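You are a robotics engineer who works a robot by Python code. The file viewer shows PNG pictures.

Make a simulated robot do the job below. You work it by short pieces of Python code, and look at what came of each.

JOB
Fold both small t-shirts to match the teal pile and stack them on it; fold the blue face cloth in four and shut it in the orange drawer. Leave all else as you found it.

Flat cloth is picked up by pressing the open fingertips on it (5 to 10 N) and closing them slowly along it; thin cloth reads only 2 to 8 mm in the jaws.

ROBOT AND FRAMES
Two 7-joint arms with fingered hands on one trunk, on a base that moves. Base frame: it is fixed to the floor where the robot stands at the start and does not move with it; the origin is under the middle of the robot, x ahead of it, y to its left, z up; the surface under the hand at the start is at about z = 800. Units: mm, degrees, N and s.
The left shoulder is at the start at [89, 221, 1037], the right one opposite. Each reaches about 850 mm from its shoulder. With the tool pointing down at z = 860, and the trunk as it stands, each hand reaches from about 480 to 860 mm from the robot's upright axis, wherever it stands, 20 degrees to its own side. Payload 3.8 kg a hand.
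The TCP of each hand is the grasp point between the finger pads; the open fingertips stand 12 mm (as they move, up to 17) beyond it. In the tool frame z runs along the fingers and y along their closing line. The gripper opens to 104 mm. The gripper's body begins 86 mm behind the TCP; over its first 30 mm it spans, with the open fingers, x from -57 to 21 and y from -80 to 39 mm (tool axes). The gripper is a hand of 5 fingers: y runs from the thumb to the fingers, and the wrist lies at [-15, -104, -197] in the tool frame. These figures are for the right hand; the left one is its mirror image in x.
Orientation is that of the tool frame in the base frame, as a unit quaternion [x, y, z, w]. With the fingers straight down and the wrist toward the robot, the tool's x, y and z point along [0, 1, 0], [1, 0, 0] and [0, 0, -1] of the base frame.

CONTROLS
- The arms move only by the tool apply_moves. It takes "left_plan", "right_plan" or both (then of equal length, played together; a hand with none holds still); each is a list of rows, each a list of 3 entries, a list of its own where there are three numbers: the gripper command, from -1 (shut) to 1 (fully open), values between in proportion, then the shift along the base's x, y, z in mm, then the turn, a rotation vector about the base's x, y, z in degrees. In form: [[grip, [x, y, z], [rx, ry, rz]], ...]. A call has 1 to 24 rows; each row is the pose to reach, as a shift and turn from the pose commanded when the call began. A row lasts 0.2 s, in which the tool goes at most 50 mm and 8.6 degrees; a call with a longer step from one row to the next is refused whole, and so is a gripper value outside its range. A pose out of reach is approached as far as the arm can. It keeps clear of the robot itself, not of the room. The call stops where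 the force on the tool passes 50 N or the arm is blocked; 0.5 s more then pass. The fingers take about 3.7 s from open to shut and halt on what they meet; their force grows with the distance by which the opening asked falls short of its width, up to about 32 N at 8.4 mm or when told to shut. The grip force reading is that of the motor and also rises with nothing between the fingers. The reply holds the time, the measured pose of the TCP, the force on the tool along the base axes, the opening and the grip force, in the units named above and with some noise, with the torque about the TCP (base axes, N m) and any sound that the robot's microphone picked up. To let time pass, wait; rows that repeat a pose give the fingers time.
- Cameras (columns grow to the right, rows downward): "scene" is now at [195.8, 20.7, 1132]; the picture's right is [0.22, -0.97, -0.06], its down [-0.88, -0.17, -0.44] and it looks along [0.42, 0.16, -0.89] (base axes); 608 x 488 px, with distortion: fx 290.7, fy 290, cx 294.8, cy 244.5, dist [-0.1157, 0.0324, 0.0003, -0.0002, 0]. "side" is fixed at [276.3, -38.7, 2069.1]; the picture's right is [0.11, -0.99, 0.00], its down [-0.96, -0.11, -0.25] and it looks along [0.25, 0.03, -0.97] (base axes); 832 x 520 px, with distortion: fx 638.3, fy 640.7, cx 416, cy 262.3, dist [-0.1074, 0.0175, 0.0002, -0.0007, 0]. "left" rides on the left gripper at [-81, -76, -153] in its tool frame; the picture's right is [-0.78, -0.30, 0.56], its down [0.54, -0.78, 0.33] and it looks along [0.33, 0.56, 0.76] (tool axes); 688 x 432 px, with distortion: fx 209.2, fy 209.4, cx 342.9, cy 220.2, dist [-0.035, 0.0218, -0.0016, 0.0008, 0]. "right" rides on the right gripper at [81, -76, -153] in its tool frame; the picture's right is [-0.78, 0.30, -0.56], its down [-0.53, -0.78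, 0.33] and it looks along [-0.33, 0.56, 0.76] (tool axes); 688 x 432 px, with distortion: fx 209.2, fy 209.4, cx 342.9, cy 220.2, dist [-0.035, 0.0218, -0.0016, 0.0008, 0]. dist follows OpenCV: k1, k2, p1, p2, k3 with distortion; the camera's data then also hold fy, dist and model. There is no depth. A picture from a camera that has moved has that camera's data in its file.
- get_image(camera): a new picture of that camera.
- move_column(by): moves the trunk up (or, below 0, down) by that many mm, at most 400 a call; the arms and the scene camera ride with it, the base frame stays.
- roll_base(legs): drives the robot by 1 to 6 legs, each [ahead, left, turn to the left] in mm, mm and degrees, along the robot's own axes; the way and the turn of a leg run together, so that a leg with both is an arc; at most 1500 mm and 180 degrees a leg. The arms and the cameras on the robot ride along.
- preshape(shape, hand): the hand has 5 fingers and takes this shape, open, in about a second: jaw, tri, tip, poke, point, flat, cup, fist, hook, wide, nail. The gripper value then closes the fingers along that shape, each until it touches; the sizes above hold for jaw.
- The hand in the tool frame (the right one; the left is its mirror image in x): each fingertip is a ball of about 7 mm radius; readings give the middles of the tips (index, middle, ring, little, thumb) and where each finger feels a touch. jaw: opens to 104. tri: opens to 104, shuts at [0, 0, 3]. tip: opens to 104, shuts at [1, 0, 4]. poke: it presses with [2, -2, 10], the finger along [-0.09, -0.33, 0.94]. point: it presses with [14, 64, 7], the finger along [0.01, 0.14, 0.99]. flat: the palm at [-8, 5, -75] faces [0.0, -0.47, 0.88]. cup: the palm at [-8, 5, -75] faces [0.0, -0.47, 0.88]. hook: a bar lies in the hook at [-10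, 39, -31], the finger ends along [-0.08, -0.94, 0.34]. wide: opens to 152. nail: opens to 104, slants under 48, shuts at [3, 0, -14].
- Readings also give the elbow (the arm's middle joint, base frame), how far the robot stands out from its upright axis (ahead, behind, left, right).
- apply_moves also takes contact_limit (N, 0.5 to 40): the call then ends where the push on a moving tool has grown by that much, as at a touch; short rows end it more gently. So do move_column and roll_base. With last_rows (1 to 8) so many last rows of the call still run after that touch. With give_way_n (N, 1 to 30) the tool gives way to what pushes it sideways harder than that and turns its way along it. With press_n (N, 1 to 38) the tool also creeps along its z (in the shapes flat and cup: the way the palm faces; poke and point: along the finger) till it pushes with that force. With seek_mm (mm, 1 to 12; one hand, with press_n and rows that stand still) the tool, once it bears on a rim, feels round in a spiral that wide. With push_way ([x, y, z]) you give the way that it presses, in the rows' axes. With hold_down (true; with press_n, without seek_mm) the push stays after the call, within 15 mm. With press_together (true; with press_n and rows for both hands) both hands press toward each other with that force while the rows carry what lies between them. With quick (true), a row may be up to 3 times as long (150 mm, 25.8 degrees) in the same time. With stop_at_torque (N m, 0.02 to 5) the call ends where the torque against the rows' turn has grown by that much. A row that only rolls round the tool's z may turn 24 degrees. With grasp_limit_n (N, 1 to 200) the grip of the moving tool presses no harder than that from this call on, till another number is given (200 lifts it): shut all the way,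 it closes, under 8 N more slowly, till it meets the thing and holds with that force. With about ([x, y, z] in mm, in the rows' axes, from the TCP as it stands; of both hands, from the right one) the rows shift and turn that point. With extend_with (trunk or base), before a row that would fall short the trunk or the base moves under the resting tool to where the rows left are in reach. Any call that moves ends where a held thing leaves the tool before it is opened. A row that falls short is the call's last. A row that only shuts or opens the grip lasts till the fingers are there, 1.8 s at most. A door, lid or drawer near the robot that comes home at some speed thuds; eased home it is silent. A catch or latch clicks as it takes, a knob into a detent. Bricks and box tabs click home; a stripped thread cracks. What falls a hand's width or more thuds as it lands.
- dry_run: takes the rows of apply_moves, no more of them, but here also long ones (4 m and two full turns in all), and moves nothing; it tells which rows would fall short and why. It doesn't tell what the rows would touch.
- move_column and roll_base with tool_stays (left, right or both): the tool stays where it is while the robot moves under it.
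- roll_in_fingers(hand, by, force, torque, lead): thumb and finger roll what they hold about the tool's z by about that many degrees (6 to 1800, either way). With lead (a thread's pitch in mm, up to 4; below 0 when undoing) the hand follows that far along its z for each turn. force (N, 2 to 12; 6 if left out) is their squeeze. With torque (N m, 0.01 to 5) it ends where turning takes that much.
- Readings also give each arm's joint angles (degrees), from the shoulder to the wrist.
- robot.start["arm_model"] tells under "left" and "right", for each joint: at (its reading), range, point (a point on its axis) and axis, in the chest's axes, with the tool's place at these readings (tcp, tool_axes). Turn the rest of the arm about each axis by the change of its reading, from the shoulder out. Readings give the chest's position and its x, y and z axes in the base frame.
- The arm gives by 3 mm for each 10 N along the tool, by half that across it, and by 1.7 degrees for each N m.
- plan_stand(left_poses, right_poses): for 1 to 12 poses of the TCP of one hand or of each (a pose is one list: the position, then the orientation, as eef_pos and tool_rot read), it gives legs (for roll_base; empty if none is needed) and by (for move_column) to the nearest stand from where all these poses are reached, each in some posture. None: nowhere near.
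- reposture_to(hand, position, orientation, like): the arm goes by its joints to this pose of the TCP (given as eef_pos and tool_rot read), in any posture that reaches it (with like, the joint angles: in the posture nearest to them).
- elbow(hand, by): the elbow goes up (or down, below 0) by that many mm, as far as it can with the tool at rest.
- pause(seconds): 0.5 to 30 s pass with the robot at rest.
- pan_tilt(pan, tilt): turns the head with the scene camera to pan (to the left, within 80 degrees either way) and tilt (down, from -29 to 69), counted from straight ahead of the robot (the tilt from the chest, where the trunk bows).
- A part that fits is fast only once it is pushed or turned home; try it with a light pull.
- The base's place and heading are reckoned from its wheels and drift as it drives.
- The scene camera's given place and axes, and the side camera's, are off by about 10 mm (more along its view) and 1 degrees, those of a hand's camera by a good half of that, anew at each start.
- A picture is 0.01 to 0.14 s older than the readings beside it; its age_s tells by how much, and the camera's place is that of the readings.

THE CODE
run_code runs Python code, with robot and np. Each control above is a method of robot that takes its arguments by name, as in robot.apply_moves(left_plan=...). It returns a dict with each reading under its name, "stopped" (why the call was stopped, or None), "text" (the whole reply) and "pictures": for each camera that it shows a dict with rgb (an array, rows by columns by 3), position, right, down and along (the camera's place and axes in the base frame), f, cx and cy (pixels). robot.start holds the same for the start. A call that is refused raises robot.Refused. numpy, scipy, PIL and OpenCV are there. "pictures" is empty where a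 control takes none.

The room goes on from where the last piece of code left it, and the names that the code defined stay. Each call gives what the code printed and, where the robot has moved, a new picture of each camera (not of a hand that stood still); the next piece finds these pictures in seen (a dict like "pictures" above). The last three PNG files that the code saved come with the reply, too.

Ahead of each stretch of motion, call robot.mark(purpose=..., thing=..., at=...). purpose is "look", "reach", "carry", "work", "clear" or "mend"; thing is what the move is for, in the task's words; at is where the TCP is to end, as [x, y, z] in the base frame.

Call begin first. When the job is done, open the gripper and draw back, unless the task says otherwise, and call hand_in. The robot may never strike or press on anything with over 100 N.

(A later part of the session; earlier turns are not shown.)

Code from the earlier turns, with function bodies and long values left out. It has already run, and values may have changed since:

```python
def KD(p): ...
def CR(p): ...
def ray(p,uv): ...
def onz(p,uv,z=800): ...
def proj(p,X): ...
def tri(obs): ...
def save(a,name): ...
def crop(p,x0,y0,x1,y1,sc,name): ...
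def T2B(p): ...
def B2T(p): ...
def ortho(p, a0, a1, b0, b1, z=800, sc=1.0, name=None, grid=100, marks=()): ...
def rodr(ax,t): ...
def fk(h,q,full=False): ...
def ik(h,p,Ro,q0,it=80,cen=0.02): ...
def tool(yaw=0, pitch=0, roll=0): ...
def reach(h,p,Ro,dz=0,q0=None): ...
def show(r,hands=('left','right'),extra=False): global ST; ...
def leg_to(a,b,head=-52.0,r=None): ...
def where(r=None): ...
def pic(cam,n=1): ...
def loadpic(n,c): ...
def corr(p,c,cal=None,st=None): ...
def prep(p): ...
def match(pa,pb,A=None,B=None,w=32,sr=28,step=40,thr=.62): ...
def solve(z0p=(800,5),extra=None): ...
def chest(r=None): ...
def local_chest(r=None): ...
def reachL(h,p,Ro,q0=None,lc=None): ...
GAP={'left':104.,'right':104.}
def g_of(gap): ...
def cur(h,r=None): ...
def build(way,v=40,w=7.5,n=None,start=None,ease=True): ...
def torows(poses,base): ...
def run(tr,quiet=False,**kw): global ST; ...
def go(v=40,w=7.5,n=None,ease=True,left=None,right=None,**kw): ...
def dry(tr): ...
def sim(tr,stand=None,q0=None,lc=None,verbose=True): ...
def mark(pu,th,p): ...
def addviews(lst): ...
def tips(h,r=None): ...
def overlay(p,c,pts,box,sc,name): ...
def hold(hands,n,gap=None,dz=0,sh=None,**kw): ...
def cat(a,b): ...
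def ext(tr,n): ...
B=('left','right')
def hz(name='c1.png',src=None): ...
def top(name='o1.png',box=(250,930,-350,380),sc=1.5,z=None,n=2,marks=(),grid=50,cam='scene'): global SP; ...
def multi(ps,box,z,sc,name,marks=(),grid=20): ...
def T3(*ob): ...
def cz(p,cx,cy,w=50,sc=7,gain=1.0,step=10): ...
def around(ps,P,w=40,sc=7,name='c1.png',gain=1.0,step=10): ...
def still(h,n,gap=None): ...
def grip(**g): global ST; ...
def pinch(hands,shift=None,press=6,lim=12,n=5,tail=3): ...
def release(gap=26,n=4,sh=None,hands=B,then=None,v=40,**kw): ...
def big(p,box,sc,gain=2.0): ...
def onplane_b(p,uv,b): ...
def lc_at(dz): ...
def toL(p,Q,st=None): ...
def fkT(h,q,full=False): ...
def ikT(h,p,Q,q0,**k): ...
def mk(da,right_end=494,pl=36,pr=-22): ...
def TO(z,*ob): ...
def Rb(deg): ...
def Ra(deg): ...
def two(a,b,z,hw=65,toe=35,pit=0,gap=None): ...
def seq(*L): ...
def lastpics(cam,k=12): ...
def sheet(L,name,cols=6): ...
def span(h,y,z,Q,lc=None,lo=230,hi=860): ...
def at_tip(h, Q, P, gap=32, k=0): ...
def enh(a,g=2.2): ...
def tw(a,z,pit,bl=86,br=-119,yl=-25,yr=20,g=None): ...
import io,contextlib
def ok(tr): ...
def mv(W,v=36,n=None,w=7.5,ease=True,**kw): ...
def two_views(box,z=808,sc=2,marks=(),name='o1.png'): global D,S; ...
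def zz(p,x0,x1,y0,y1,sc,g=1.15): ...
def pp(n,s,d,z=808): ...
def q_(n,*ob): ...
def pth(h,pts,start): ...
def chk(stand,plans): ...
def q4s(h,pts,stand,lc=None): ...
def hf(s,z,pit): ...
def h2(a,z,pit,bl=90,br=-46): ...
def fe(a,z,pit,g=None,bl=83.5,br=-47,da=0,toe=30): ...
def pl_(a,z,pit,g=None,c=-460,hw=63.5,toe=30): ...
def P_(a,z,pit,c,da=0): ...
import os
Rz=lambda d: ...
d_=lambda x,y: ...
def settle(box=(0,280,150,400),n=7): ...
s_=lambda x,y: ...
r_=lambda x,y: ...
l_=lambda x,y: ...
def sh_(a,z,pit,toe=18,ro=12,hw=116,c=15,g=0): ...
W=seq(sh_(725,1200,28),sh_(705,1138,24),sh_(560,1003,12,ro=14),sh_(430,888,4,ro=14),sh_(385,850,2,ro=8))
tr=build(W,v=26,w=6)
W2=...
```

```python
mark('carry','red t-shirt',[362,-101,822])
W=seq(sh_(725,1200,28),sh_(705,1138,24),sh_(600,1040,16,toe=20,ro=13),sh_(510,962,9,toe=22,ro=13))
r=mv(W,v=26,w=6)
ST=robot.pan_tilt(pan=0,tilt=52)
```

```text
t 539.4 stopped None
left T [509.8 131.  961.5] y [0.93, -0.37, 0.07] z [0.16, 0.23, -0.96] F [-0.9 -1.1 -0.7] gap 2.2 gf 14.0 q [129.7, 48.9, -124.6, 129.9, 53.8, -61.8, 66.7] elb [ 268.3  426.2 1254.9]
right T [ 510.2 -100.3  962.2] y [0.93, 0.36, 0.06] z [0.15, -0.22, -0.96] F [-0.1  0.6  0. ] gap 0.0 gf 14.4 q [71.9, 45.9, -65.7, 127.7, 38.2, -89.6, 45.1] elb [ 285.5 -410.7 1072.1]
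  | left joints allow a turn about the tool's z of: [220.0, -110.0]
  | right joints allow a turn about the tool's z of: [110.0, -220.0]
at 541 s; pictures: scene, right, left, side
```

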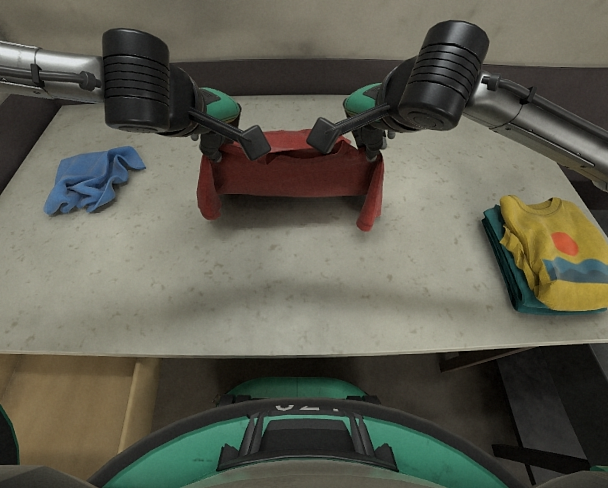

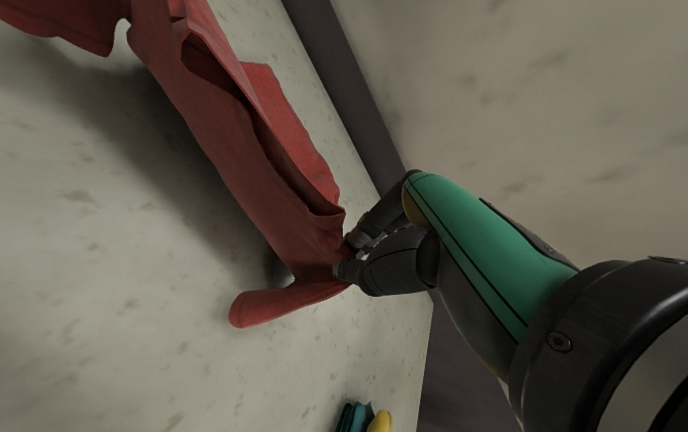

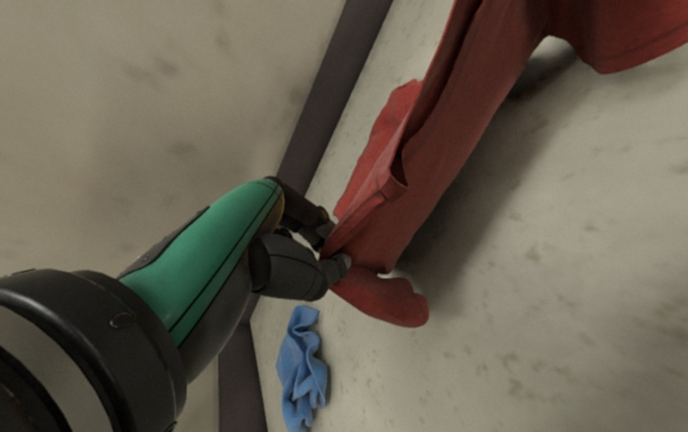

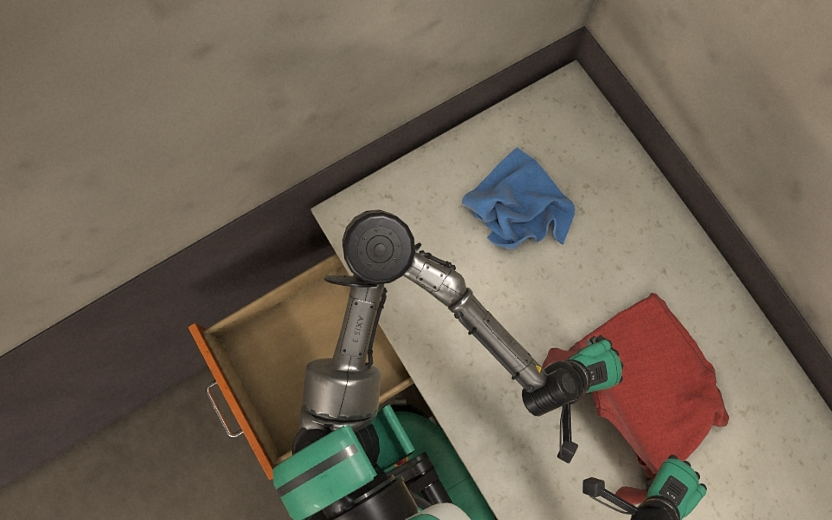

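```python
S=corr(pic('scene',1),'scene');Lp=corr(pic('left',1),'left');Rp=corr(pic('right',1),'right')
q_('Lcuff',(S,(211,219)),(Lp,(427,318)));q_('Rcuff',(S,(364,231)),(Rp,(231,318)))
save(np.hstack([zz(Lp,300,688,0,340,2.2,1.6),zz(Rp,0,388,0,340,2.2,1.6)]),'h.png')
W=seq(sh_(492,938,8,toe=24,ro=13),sh_(450,895,3,toe=34,ro=4,hw=76),sh_(410,858,-3,toe=34,ro=0,hw=72),sh_(385,836,-6,toe=30,ro=0,hw=96),sh_(366,824,-7,toe=24,ro=0,hw=116))
tr=build(W,v=16,w=5);print(ok(tr),len(tr['left']))
```

```text
Lcuff [462.5 158.3 850.4] [1.5, 1.5]
Rcuff [ 451.  -115.6  832.7] [0.0, 0.0]
True 17
at 543 s; pictures: scene, side, h.png
```

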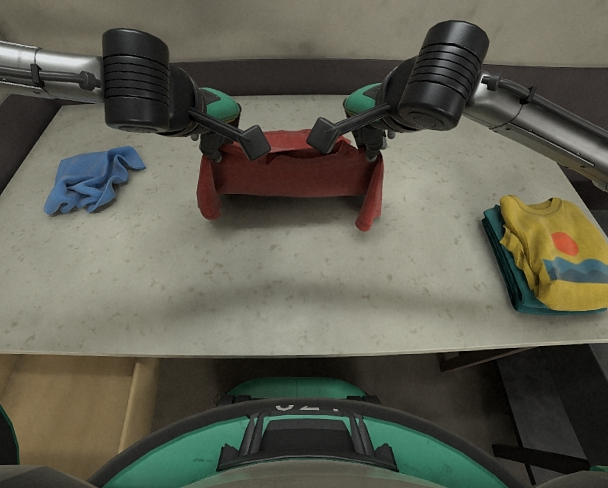

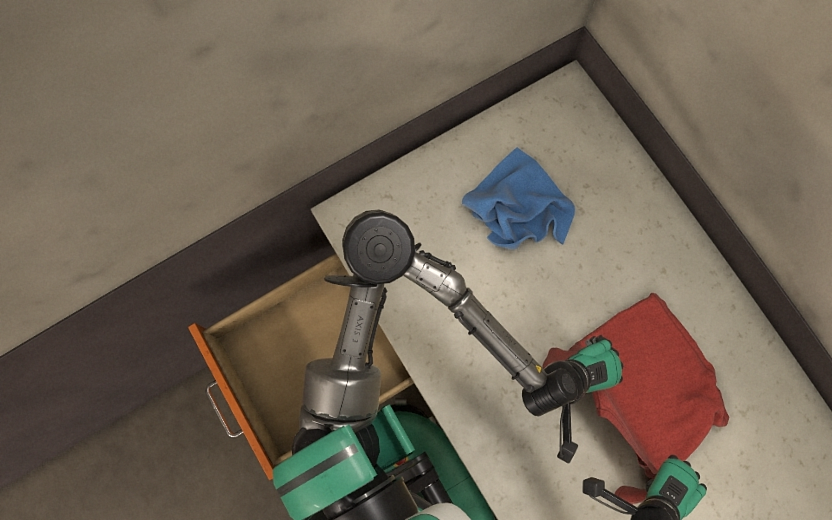

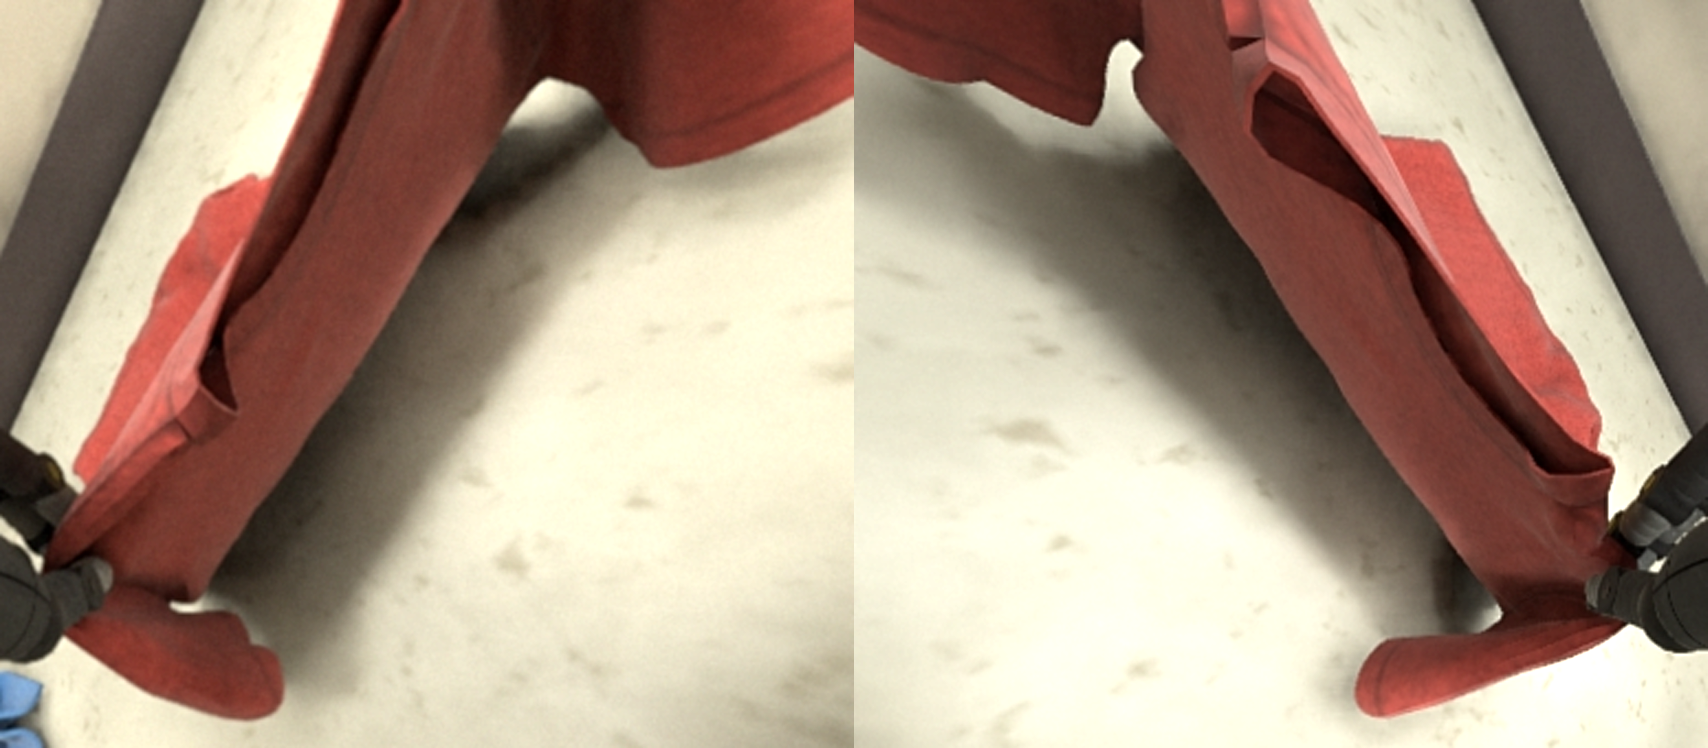

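```python
W=seq(sh_(495,936,8,toe=24,ro=14),sh_(462,895,3,toe=34,ro=5,hw=76),sh_(420,858,-3,toe=34,ro=0,hw=72))
r=mv(W,v=16,w=5)
```

```text
t 545.4 stopped None
left T [419.3  87.4 857.8] y [0.83, -0.56, -0.05] z [-0.05, 0.0, -1.0] F [-0.5 -0.3  0. ] gap 2.2 gf 13.9 q [112.7, 55.0, -125.7, 134.7, 47.2, -45.8, 64.3] elb [ 266.4  448.1 1190.1]
right T [419.5 -57.8 857.6] y [0.83, 0.56, -0.04] z [-0.05, -0.0, -1.0] F [ 0.3  0.  -0.3] gap 0.0 gf 13.9 q [57.3, 53.0, -69.9, 133.2, 41.9, -69.1, 44.1] elb [ 237.5 -437.  1037.9]
  | left joints allow a turn about the tool's z of: [20.0, -120.0]
  | right joints allow a turn about the tool's z of: [120.0, -220.0]
at 546 s; pictures: scene, right, left, side
```

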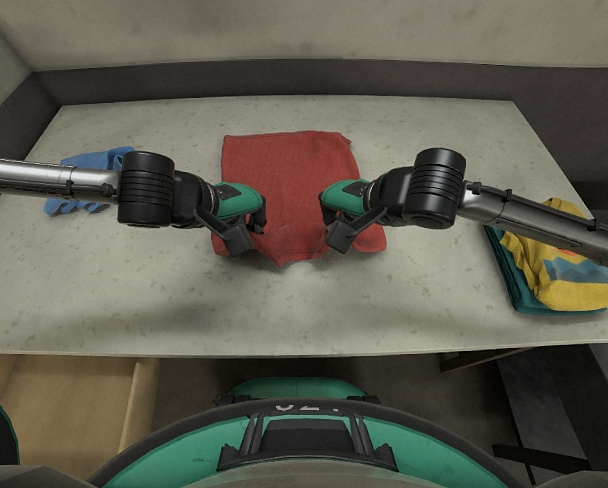

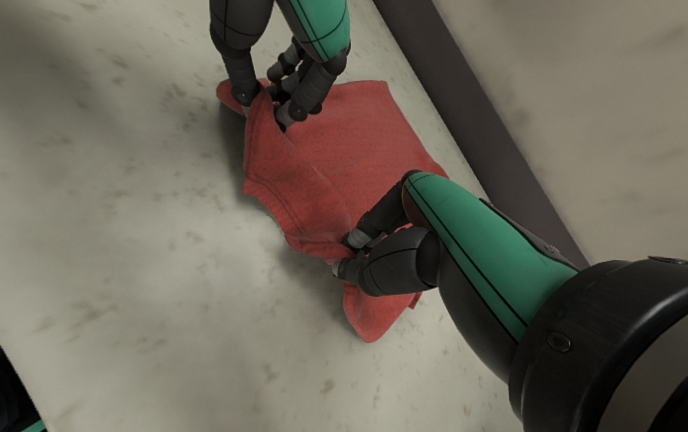

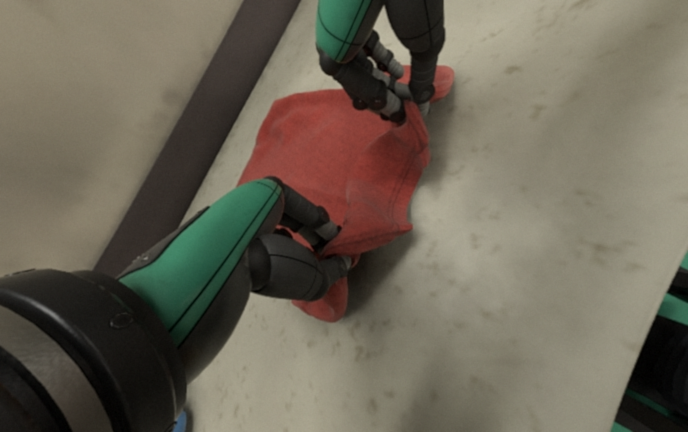

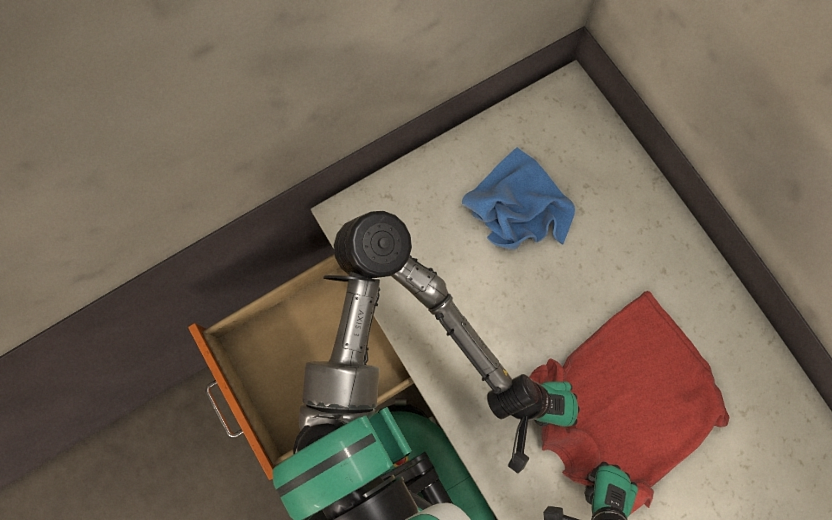

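```python
W=seq(sh_(392,836,-6,toe=30,ro=0,hw=98),sh_(370,826,-9,toe=22,ro=0,hw=115),sh_(352,821,-11,toe=20,ro=0,hw=117))
r=mv(W,v=14,w=5)
two_views((250,820,-300,330),sc=1.3)
```

```text
t 547.6 stopped None
left T [352.7 131.6 821.1] y [0.92, -0.35, -0.18] z [-0.19, 0.01, -0.98] F [ 0.  -1.4 -0.1] gap 2.2 gf 13.9 q [99.6, 66.4, -122.0, 143.1, 40.1, -57.9, 72.4] elb [ 221.7  480.2 1146.9]
right T [ 352.5 -101.1  821. ] y [0.92, 0.35, -0.18] z [-0.19, 0.0, -0.98] F [ 1.   0.8 -0.3] gap 0.0 gf 14.2 q [48.7, 61.7, -71.2, 141.7, 36.4, -73.7, 59.5] elb [ 193.9 -463.4 1041.2]
  | left joints allow a turn about the tool's z of: [230.0, -100.0]
  | right joints allow a turn about the tool's z of: [100.0, -230.0]
at 548 s; pictures: scene, right, left, side, o1.png
```

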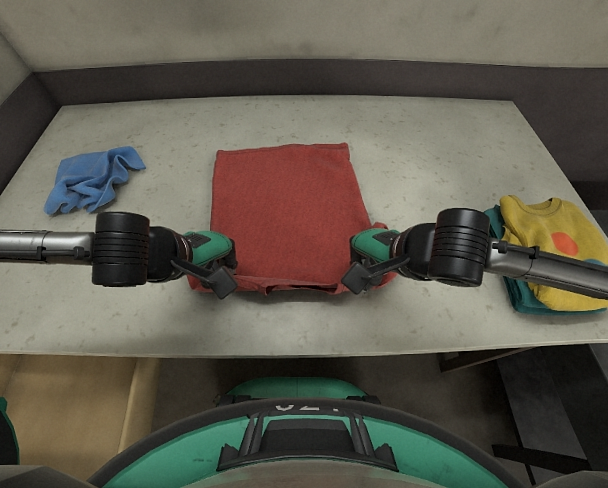

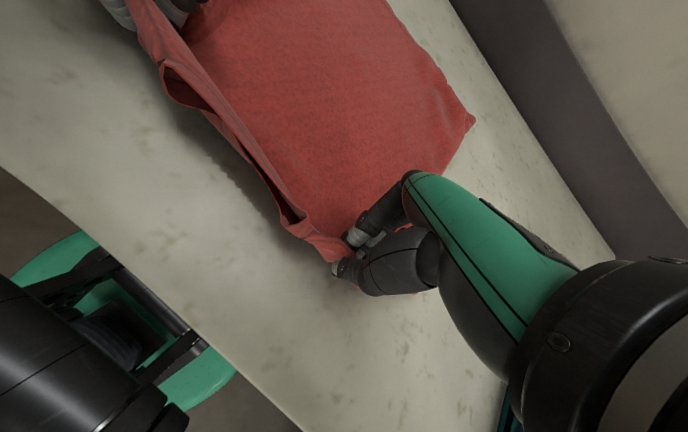

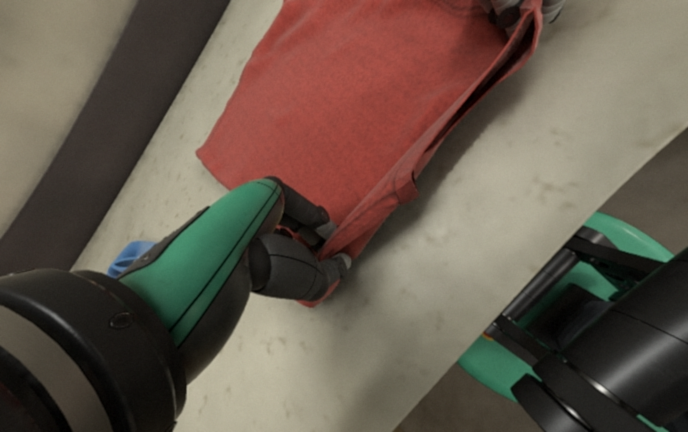

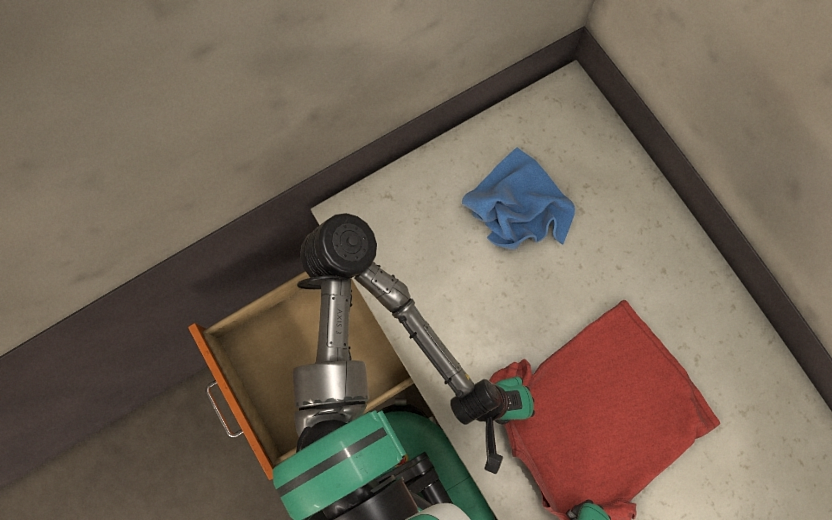

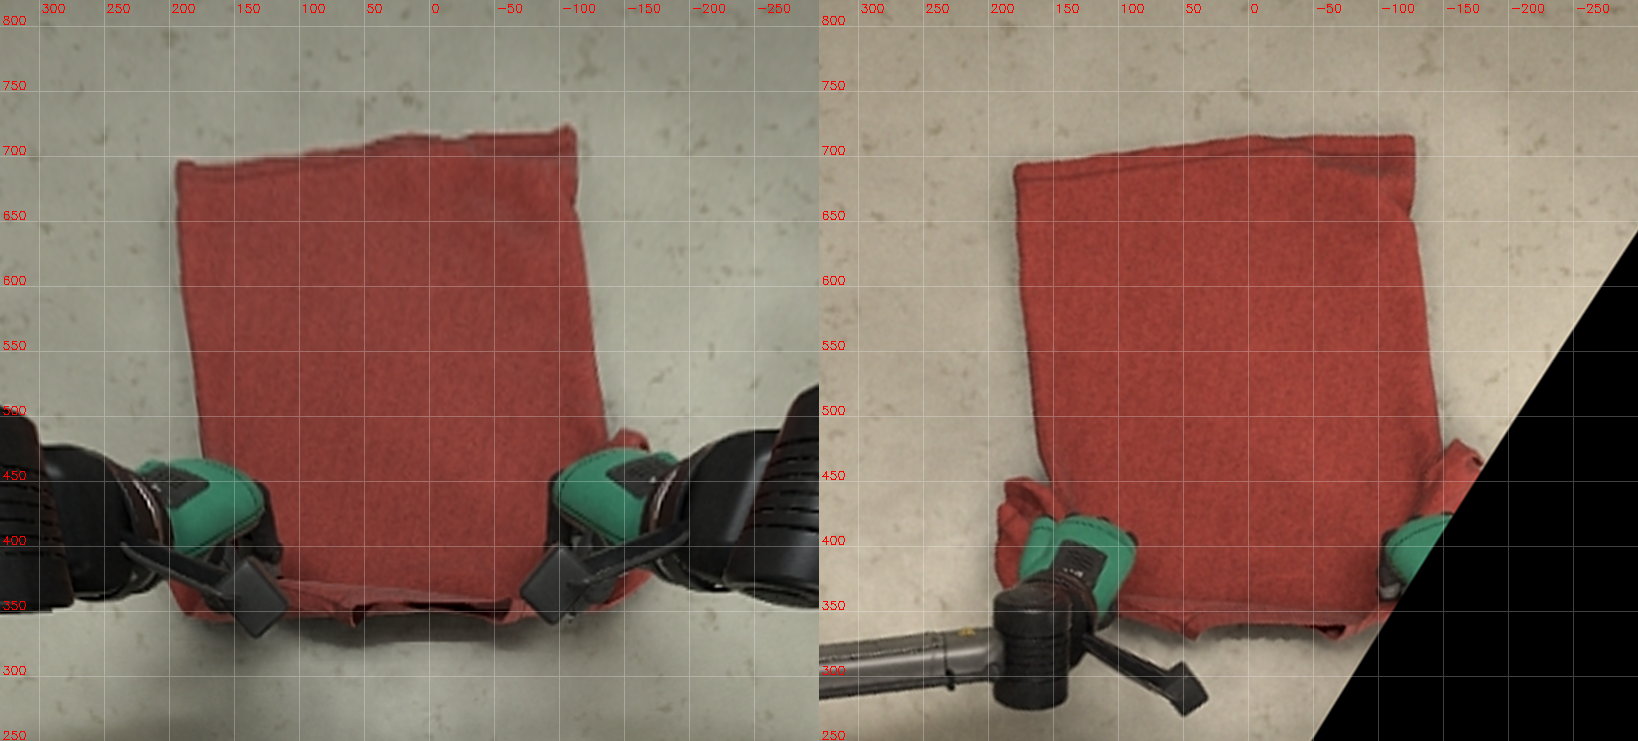

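```python
mark('clear','red t-shirt',[400,-260,930])
def sym(fn): return dict(left=fn('left',1),right=fn('right',-1))
def f(h,s):
    p,Q=cur(h);Q2=Rb(-22)@tool(-s*22);Q3=Rb(-24)@tool(-s*26)
    return [(p+[-5,s*2,2],Rb(-14)@tool(-s*20),14),(p+[-14,s*5,5],Rb(-18)@tool(-s*20),30),(p+[-38,s*8,6],Q2,36),(p+[-50,s*12,14],Q3,36)]
tr=build(sym(f),v=9,w=3,ease=False)
GAP.update(left=36,right=36)
tr2=build(sym(lambda h,s:[(tr[h][-1][0]+[8,s*30,50],Rb(-20)@tool(-s*35),34),([385,15+s*270,925],tool(-s*60,0),32)]),v=34,start={h:tr[h][-1][:2] for h in B})
GAP.update(left=0,right=0)
tr=cat(tr,tr2);print(len(tr['left']))
if ok(tr):
    r=run(tr);two_views((250,820,-300,330),sc=1.3)
```

```text
14
left hand would fall short: row 7, 8, 9, 10, 11, 12 (row 7: joint 4 at its end (1 is at the shoulder); short by 8.0 mm and 2.0 degrees; another posture of the arm reaches the last pose; with extend_with the robot looks for a place from which the rows are in reach)
right hand would fall short: row 8, 9, 10, 11, 12 (row 8: joint 4 at its end (1 is at the shoulder); short by 14.0 mm and 2.0 degrees; another posture of the arm reaches the last pose; with extend_with the robot looks for a place from which the rows are in reach)
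left fingertips at the last pose, as now bent (base frame): [[452.0, -133.0, 920.0], [469.0, -138.0, 921.0], [486.0, -141.0, 924.0], [500.0, -148.0, 936.0], [463.0, -125.0, 924.0]]
right fingertips at the last pose, as now bent (base frame): [[37.0, -456.0, 921.0], [40.0, -471.0, 920.0], [39.0, -488.0, 924.0], [43.0, -503.0, 937.0], [27.0, -463.0, 921.0]]
at 548 s; pictures: scene, side
```

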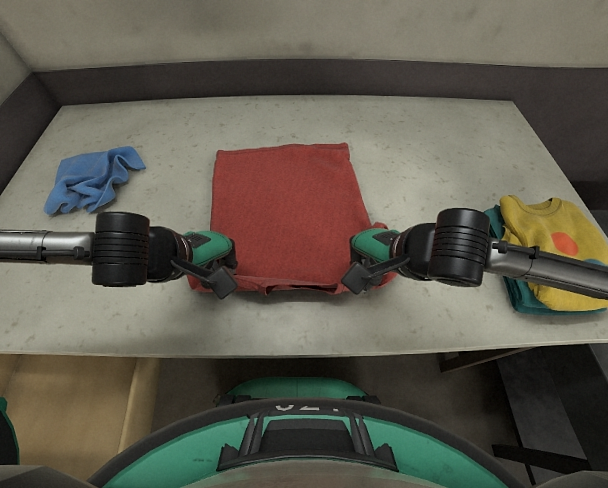

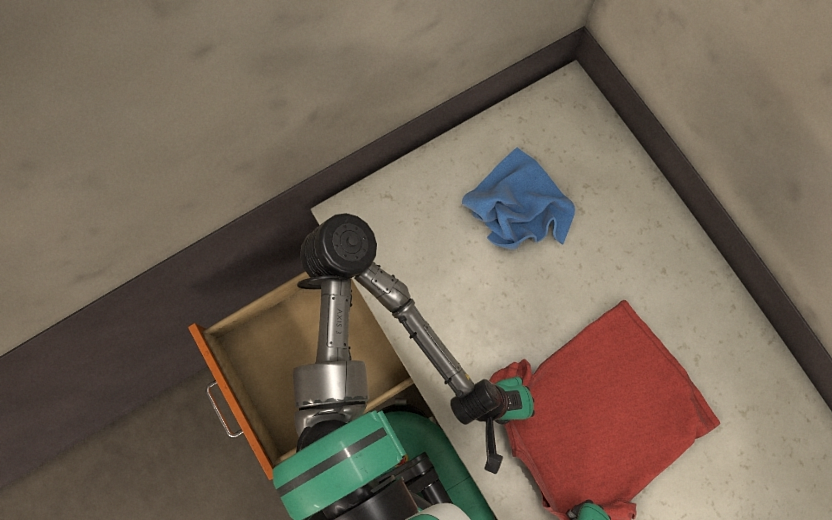

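```python
GAP.update(left=0,right=0)
tr1=build(sym(f),v=9,w=3,ease=False)
for var in [((14,45,35),-26,42,(390,270,915),-4,68),((25,50,35),-26,48,(400,270,910),-6,72),((35,55,40),-24,50,(410,270,910),-6,75)]:
    d,p1,t1,(a_,b_,z_),p2,t2=var
    GAP.update(left=36,right=36)
    tr2=build(sym(lambda h,s:[(tr1[h][-1][0]+[d[0],s*d[1],d[2]],Rb(p1)@tool(-s*t1),34),([a_,15+s*b_,z_],Rb(p2)@tool(-s*t2),32)]),v=34,start={h:tr1[h][-1][:2] for h in B})
    GAP.update(left=0,right=0);tr=cat(tr1,tr2)
    if ok(tr):
        print(var);r=run(tr);two_views((250,820,-300,330),sc=1.3);break
```

```text
left hand would fall short: row 7 (row 7: joint 4 at its end (1 is at the shoulder); short by 8.0 mm and 2.0 degrees; another posture of the arm reaches the last pose; with extend_with the robot looks for a place from which the rows are in reach)
left fingertips at the last pose, as now bent (base frame): [[454.0, -136.0, 910.0], [471.0, -143.0, 911.0], [487.0, -148.0, 913.0], [500.0, -158.0, 923.0], [466.0, -129.0, 914.0]]
right fingertips at the last pose, as now bent (base frame): [[39.0, -459.0, 911.0], [44.0, -474.0, 909.0], [45.0, -491.0, 912.0], [52.0, -506.0, 924.0], [30.0, -468.0, 911.0]]
left hand would fall short: row 7 (row 7: joint 4 at its end (1 is at the shoulder); short by 8.0 mm and 2.0 degrees; another posture of the arm reaches the last pose; with extend_with the robot looks for a place from which the rows are in reach)
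left fingertips at the last pose, as now bent (base frame): [[460.0, -143.0, 905.0], [476.0, -151.0, 905.0], [492.0, -157.0, 907.0], [505.0, -168.0, 917.0], [473.0, -137.0, 909.0]]
right fingertips at the last pose, as now bent (base frame): [[45.0, -467.0, 906.0], [51.0, -481.0, 904.0], [53.0, -498.0, 906.0], [61.0, -513.0, 917.0], [37.0, -477.0, 906.0]]
left hand would fall short: row 7 (row 7: joint 4 at its end (1 is at the shoulder); short by 8.0 mm and 2.0 degrees; another posture of the arm reaches the last pose; with extend_with the robot looks for a place from which the rows are in reach)
left fingertips at the last pose, as now bent (base frame): [[466.0, -150.0, 905.0], [481.0, -159.0, 905.0], [497.0, -166.0, 907.0], [509.0, -178.0, 917.0], [479.0, -145.0, 909.0]]
right fingertips at the last pose, as now bent (base frame): [[51.0, -475.0, 906.0], [58.0, -488.0, 904.0], [61.0, -506.0, 906.0], [69.0, -520.0, 917.0], [43.0, -485.0, 906.0]]
at 548 s; pictures: scene, side
```

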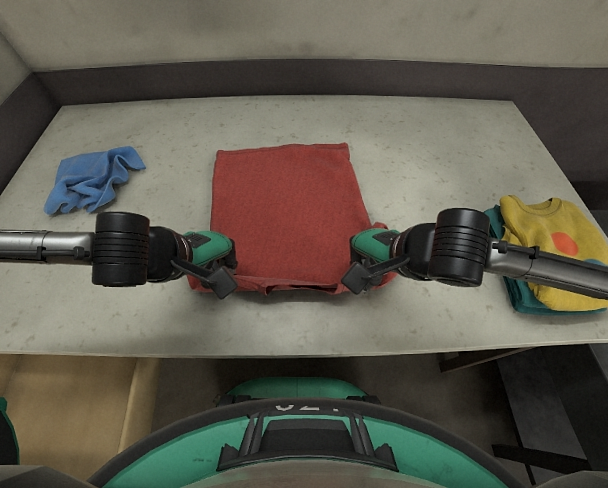

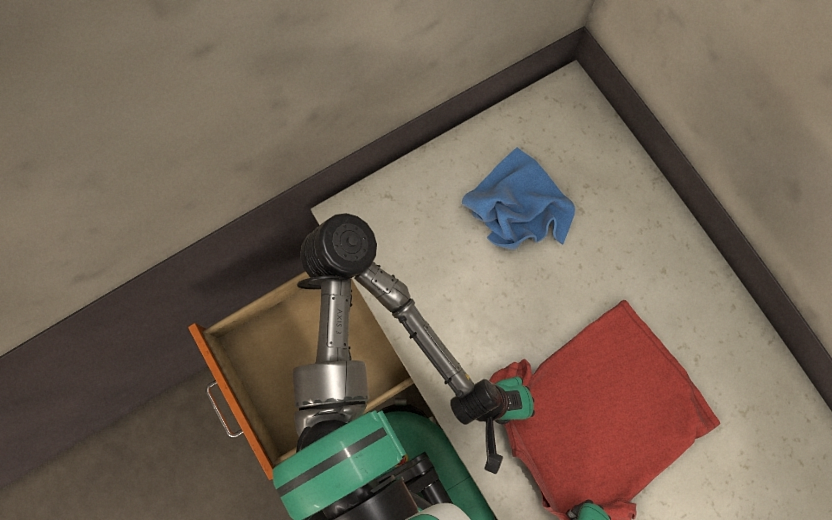

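```python
def f(h,s):
    p,Q=cur(h);Q2=Rb(-24)@tool(-s*23);Q3=Rb(-28)@tool(-s*28)
    return [(p+[-5,s*2,2],Rb(-14)@tool(-s*20),14),(p+[-14,s*5,6],Rb(-18)@tool(-s*20),30),(p+[-36,s*8,9],Q2,36),(p+[-46,s*12,16],Q3,36)]
GAP.update(left=0,right=0)
tr1=build(sym(f),v=9,w=3,ease=False)
GAP.update(left=36,right=36)
tr2=build(sym(lambda h,s:[(tr1[h][-1][0]+[14,s*45,38],Rb(-28)@tool(-s*42),34),([390,15+s*290,920],Rb(-4)@tool(-s*68),32)]),v=34,start={h:tr1[h][-1][:2] for h in B})
GAP.update(left=0,right=0);tr=cat(tr1,tr2)
if ok(tr):
    r=run(tr);two_views((250,820,-300,330),sc=1.3)
```

```text
t 552.6 stopped None
left T [389.5 305.2 919.4] y [0.38, -0.93, -0.03] z [-0.07, -0.0, -1.0] F [-1.4 -0.5  0.1] gap 33.9 gf 0.1 q [115.6, 98.8, -113.5, 122.2, 113.9, -64.6, -49.8] elb [  67.7  515.6 1139.8]
right T [ 388.9 -274.4  919.8] y [0.38, 0.92, -0.02] z [-0.07, 0.0, -1.0] F [ 0.2  0.5 -0.4] gap 32.8 gf 0.0 q [56.4, 96.8, -57.9, 125.3, 117.4, -56.1, -47.7] elb [  82.  -512.1 1175. ]
  | left joints allow a turn about the tool's z of: [150.0, -60.0]
  | right joints allow a turn about the tool's z of: [50.0, -160.0]
at 553 s; pictures: scene, right, left, side, o1.png
```

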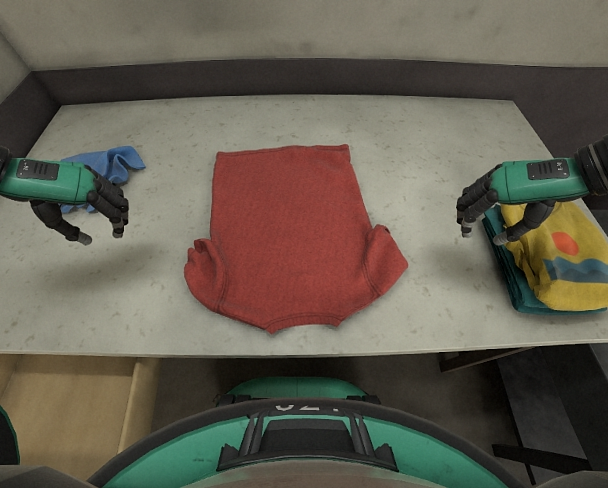

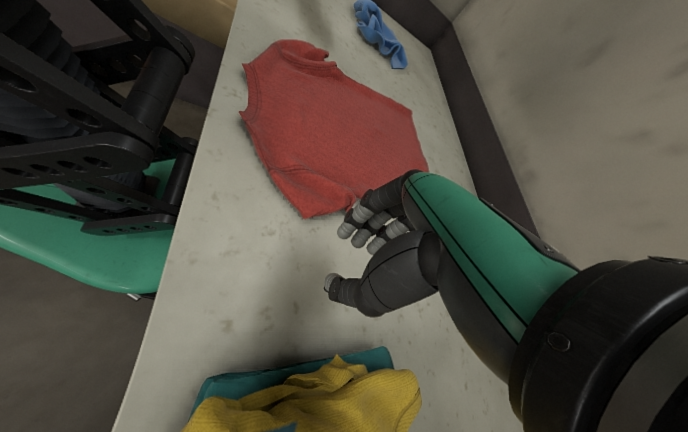

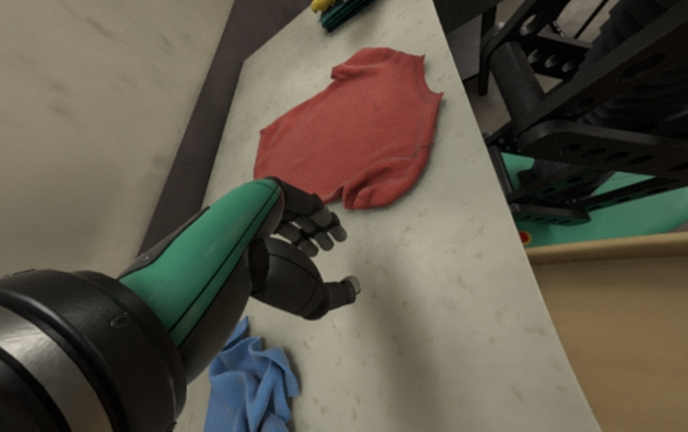

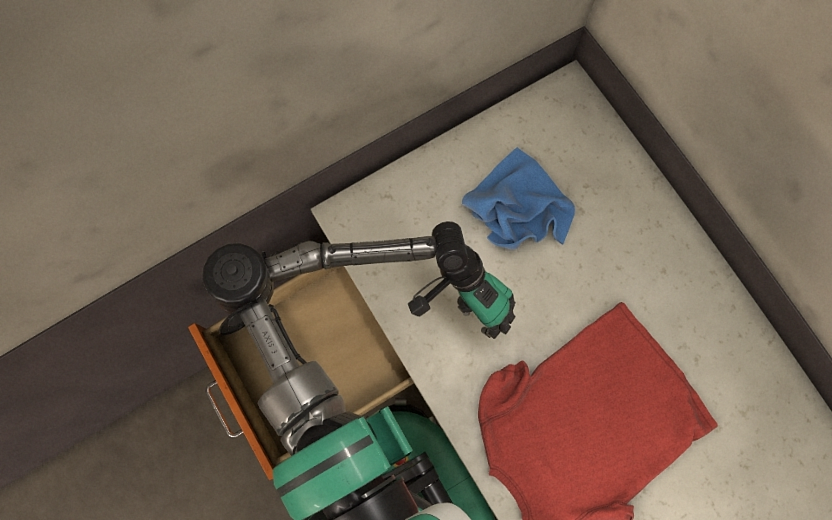

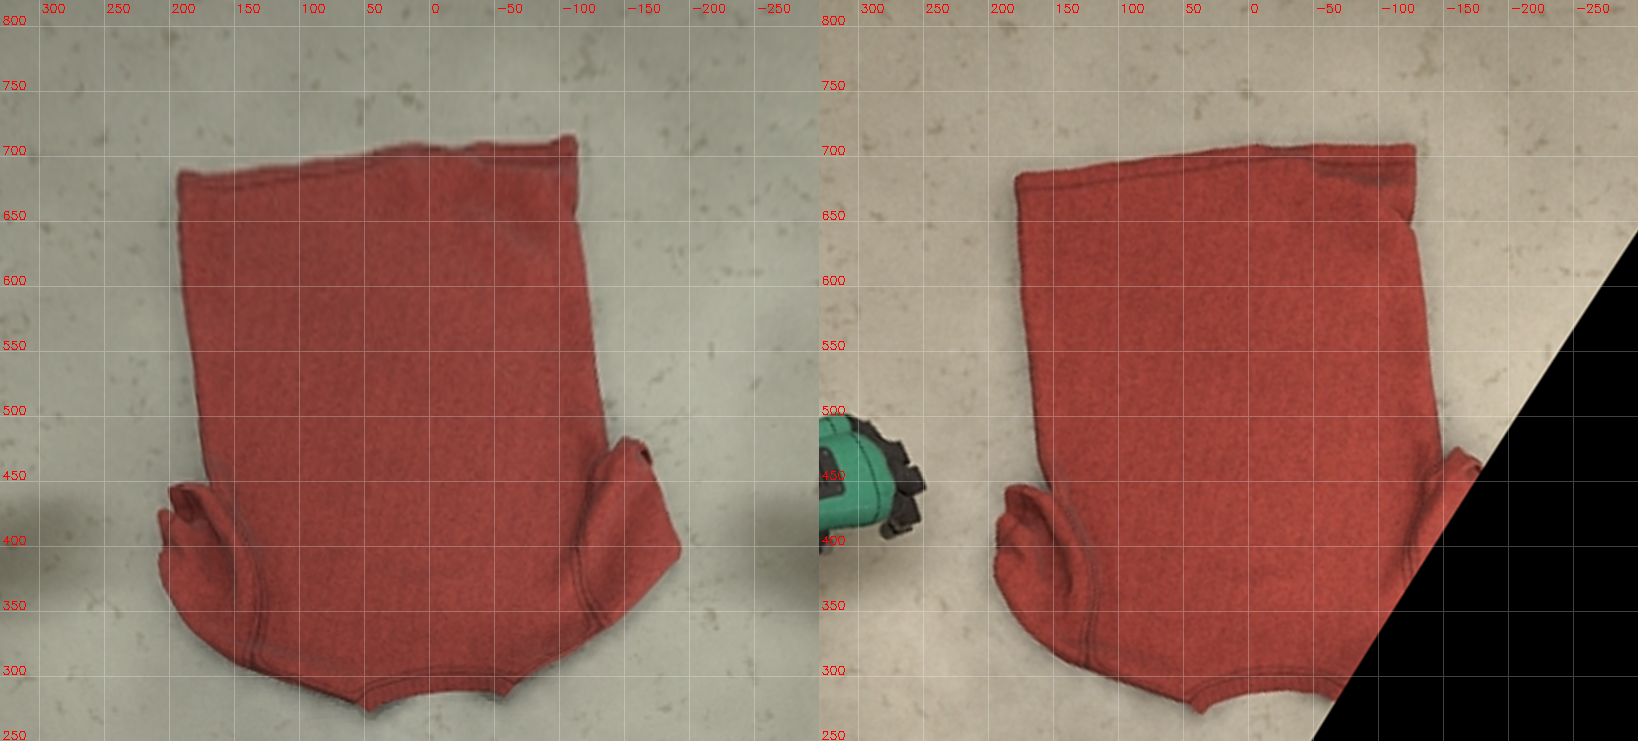

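```python
Lp=corr(pic('left',3),'left');Rp=corr(pic('right',3),'right');S=corr(pic('scene',4),'scene')
save(np.hstack([zz(Lp,310,450,110,230,6,1.5),zz(Rp,250,390,130,250,6,1.5)]),'h.png')
save(np.hstack([zz(Rp,230,350,20,100,7,1.5),zz(Lp,320,440,30,110,7,1.5)]),'s.png')
save(np.hstack([np.clip(ortho(S,280,520,90,260,z=812,sc=4,grid=20)*1.4,0,255).astype(np.uint8),np.clip(ortho(S,280,520,-240,-70,z=812,sc=4,grid=20)*1.4,0,255).astype(np.uint8)]),'o1.png')
```

```text
at 553 s; pictures: h.png, s.png, o1.png
```

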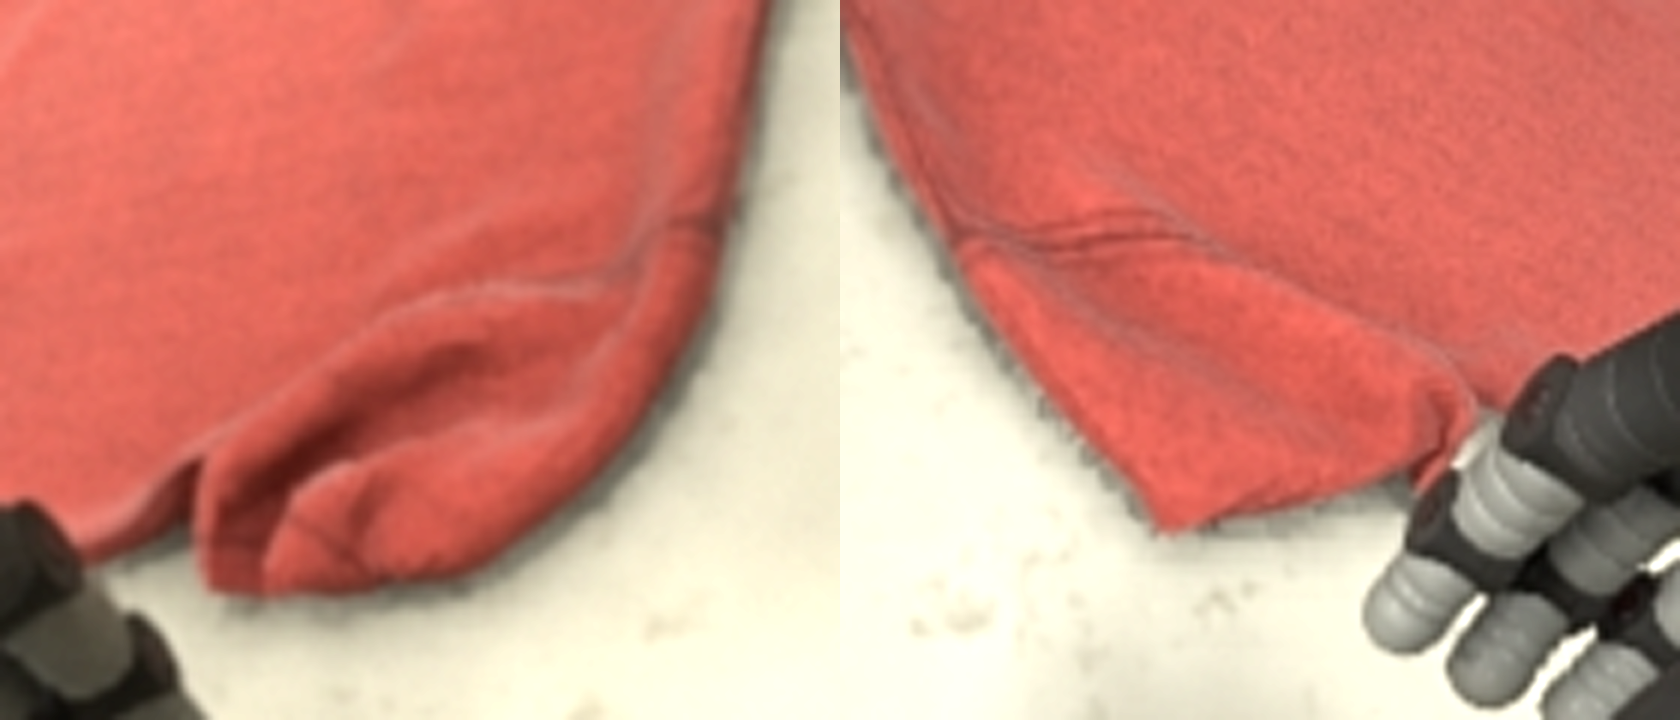

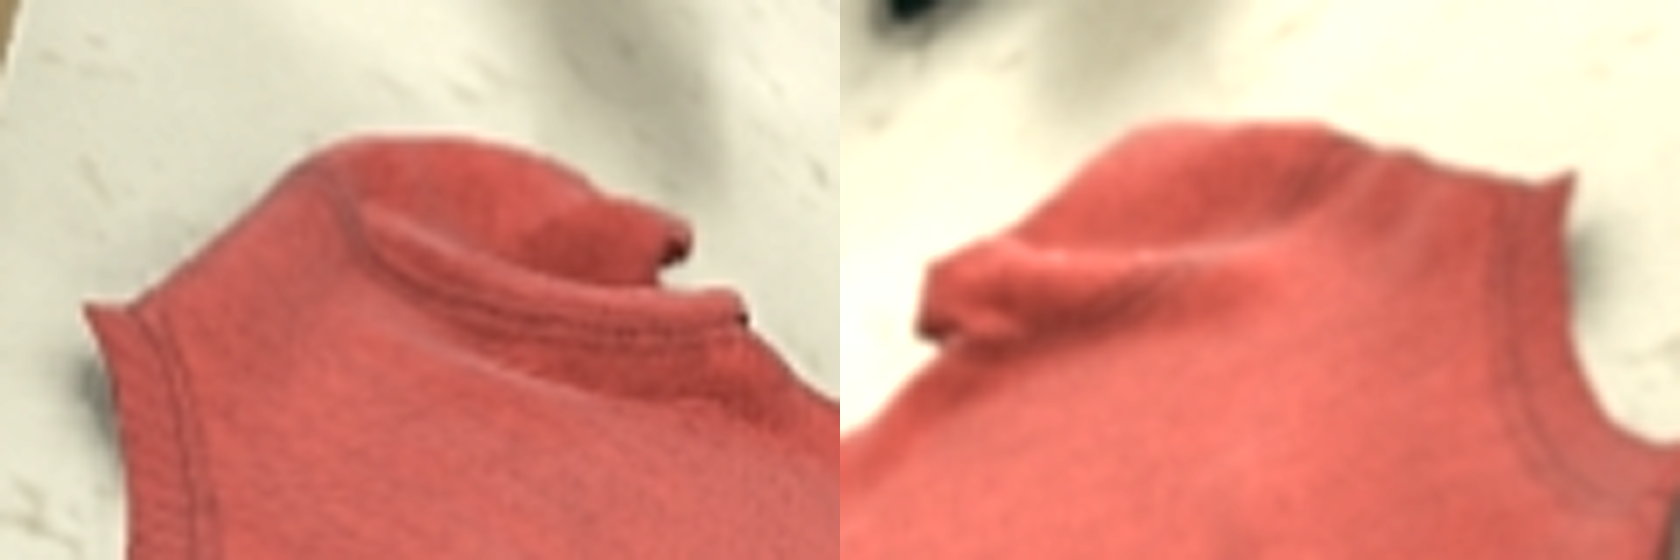

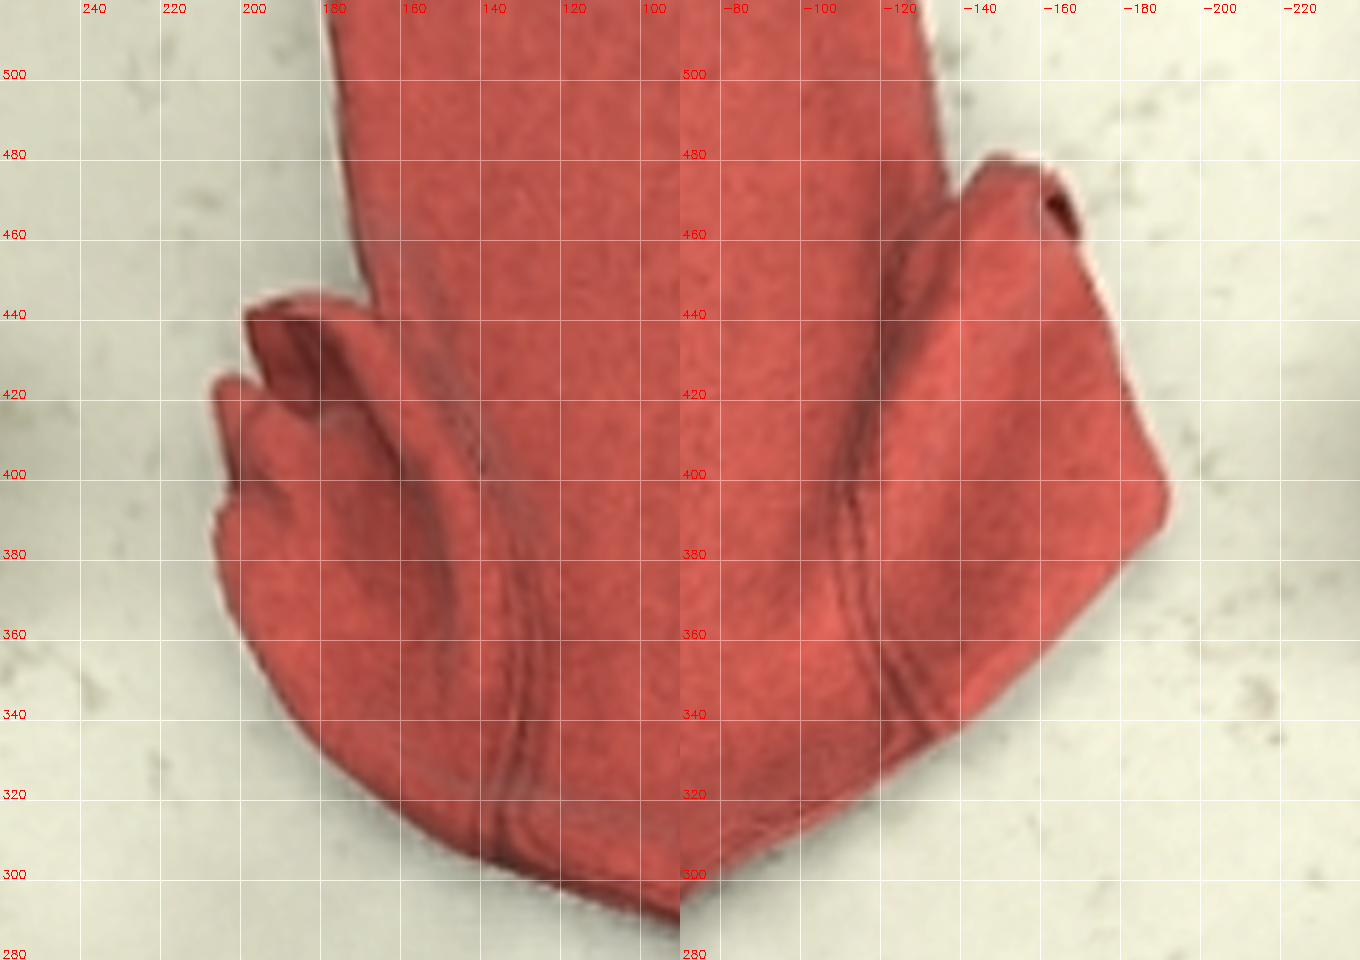

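```python
import linecache
ks=[k for k in linecache.cache if not k.startswith('/')];print(len(ks),ks[:3],ks[-3:],tool.__code__.co_filename)
print(os.listdir('.')[:40])
```

```text
218 ['code0', 'code1', 'code2'] ['code215', 'code216', 'code217'] code4
['o3.png', 'now.json', '.link', '.new', '.mark', 'c2.png', 's.png', 'h.png', '.shown', 'o835.png', 'o1.png', 'printed.txt', 'c1.png', 'o845.png', 'c3.png', 'o2.png', 'pics']
at 553 s; pictures: none, as the robot has not moved
```

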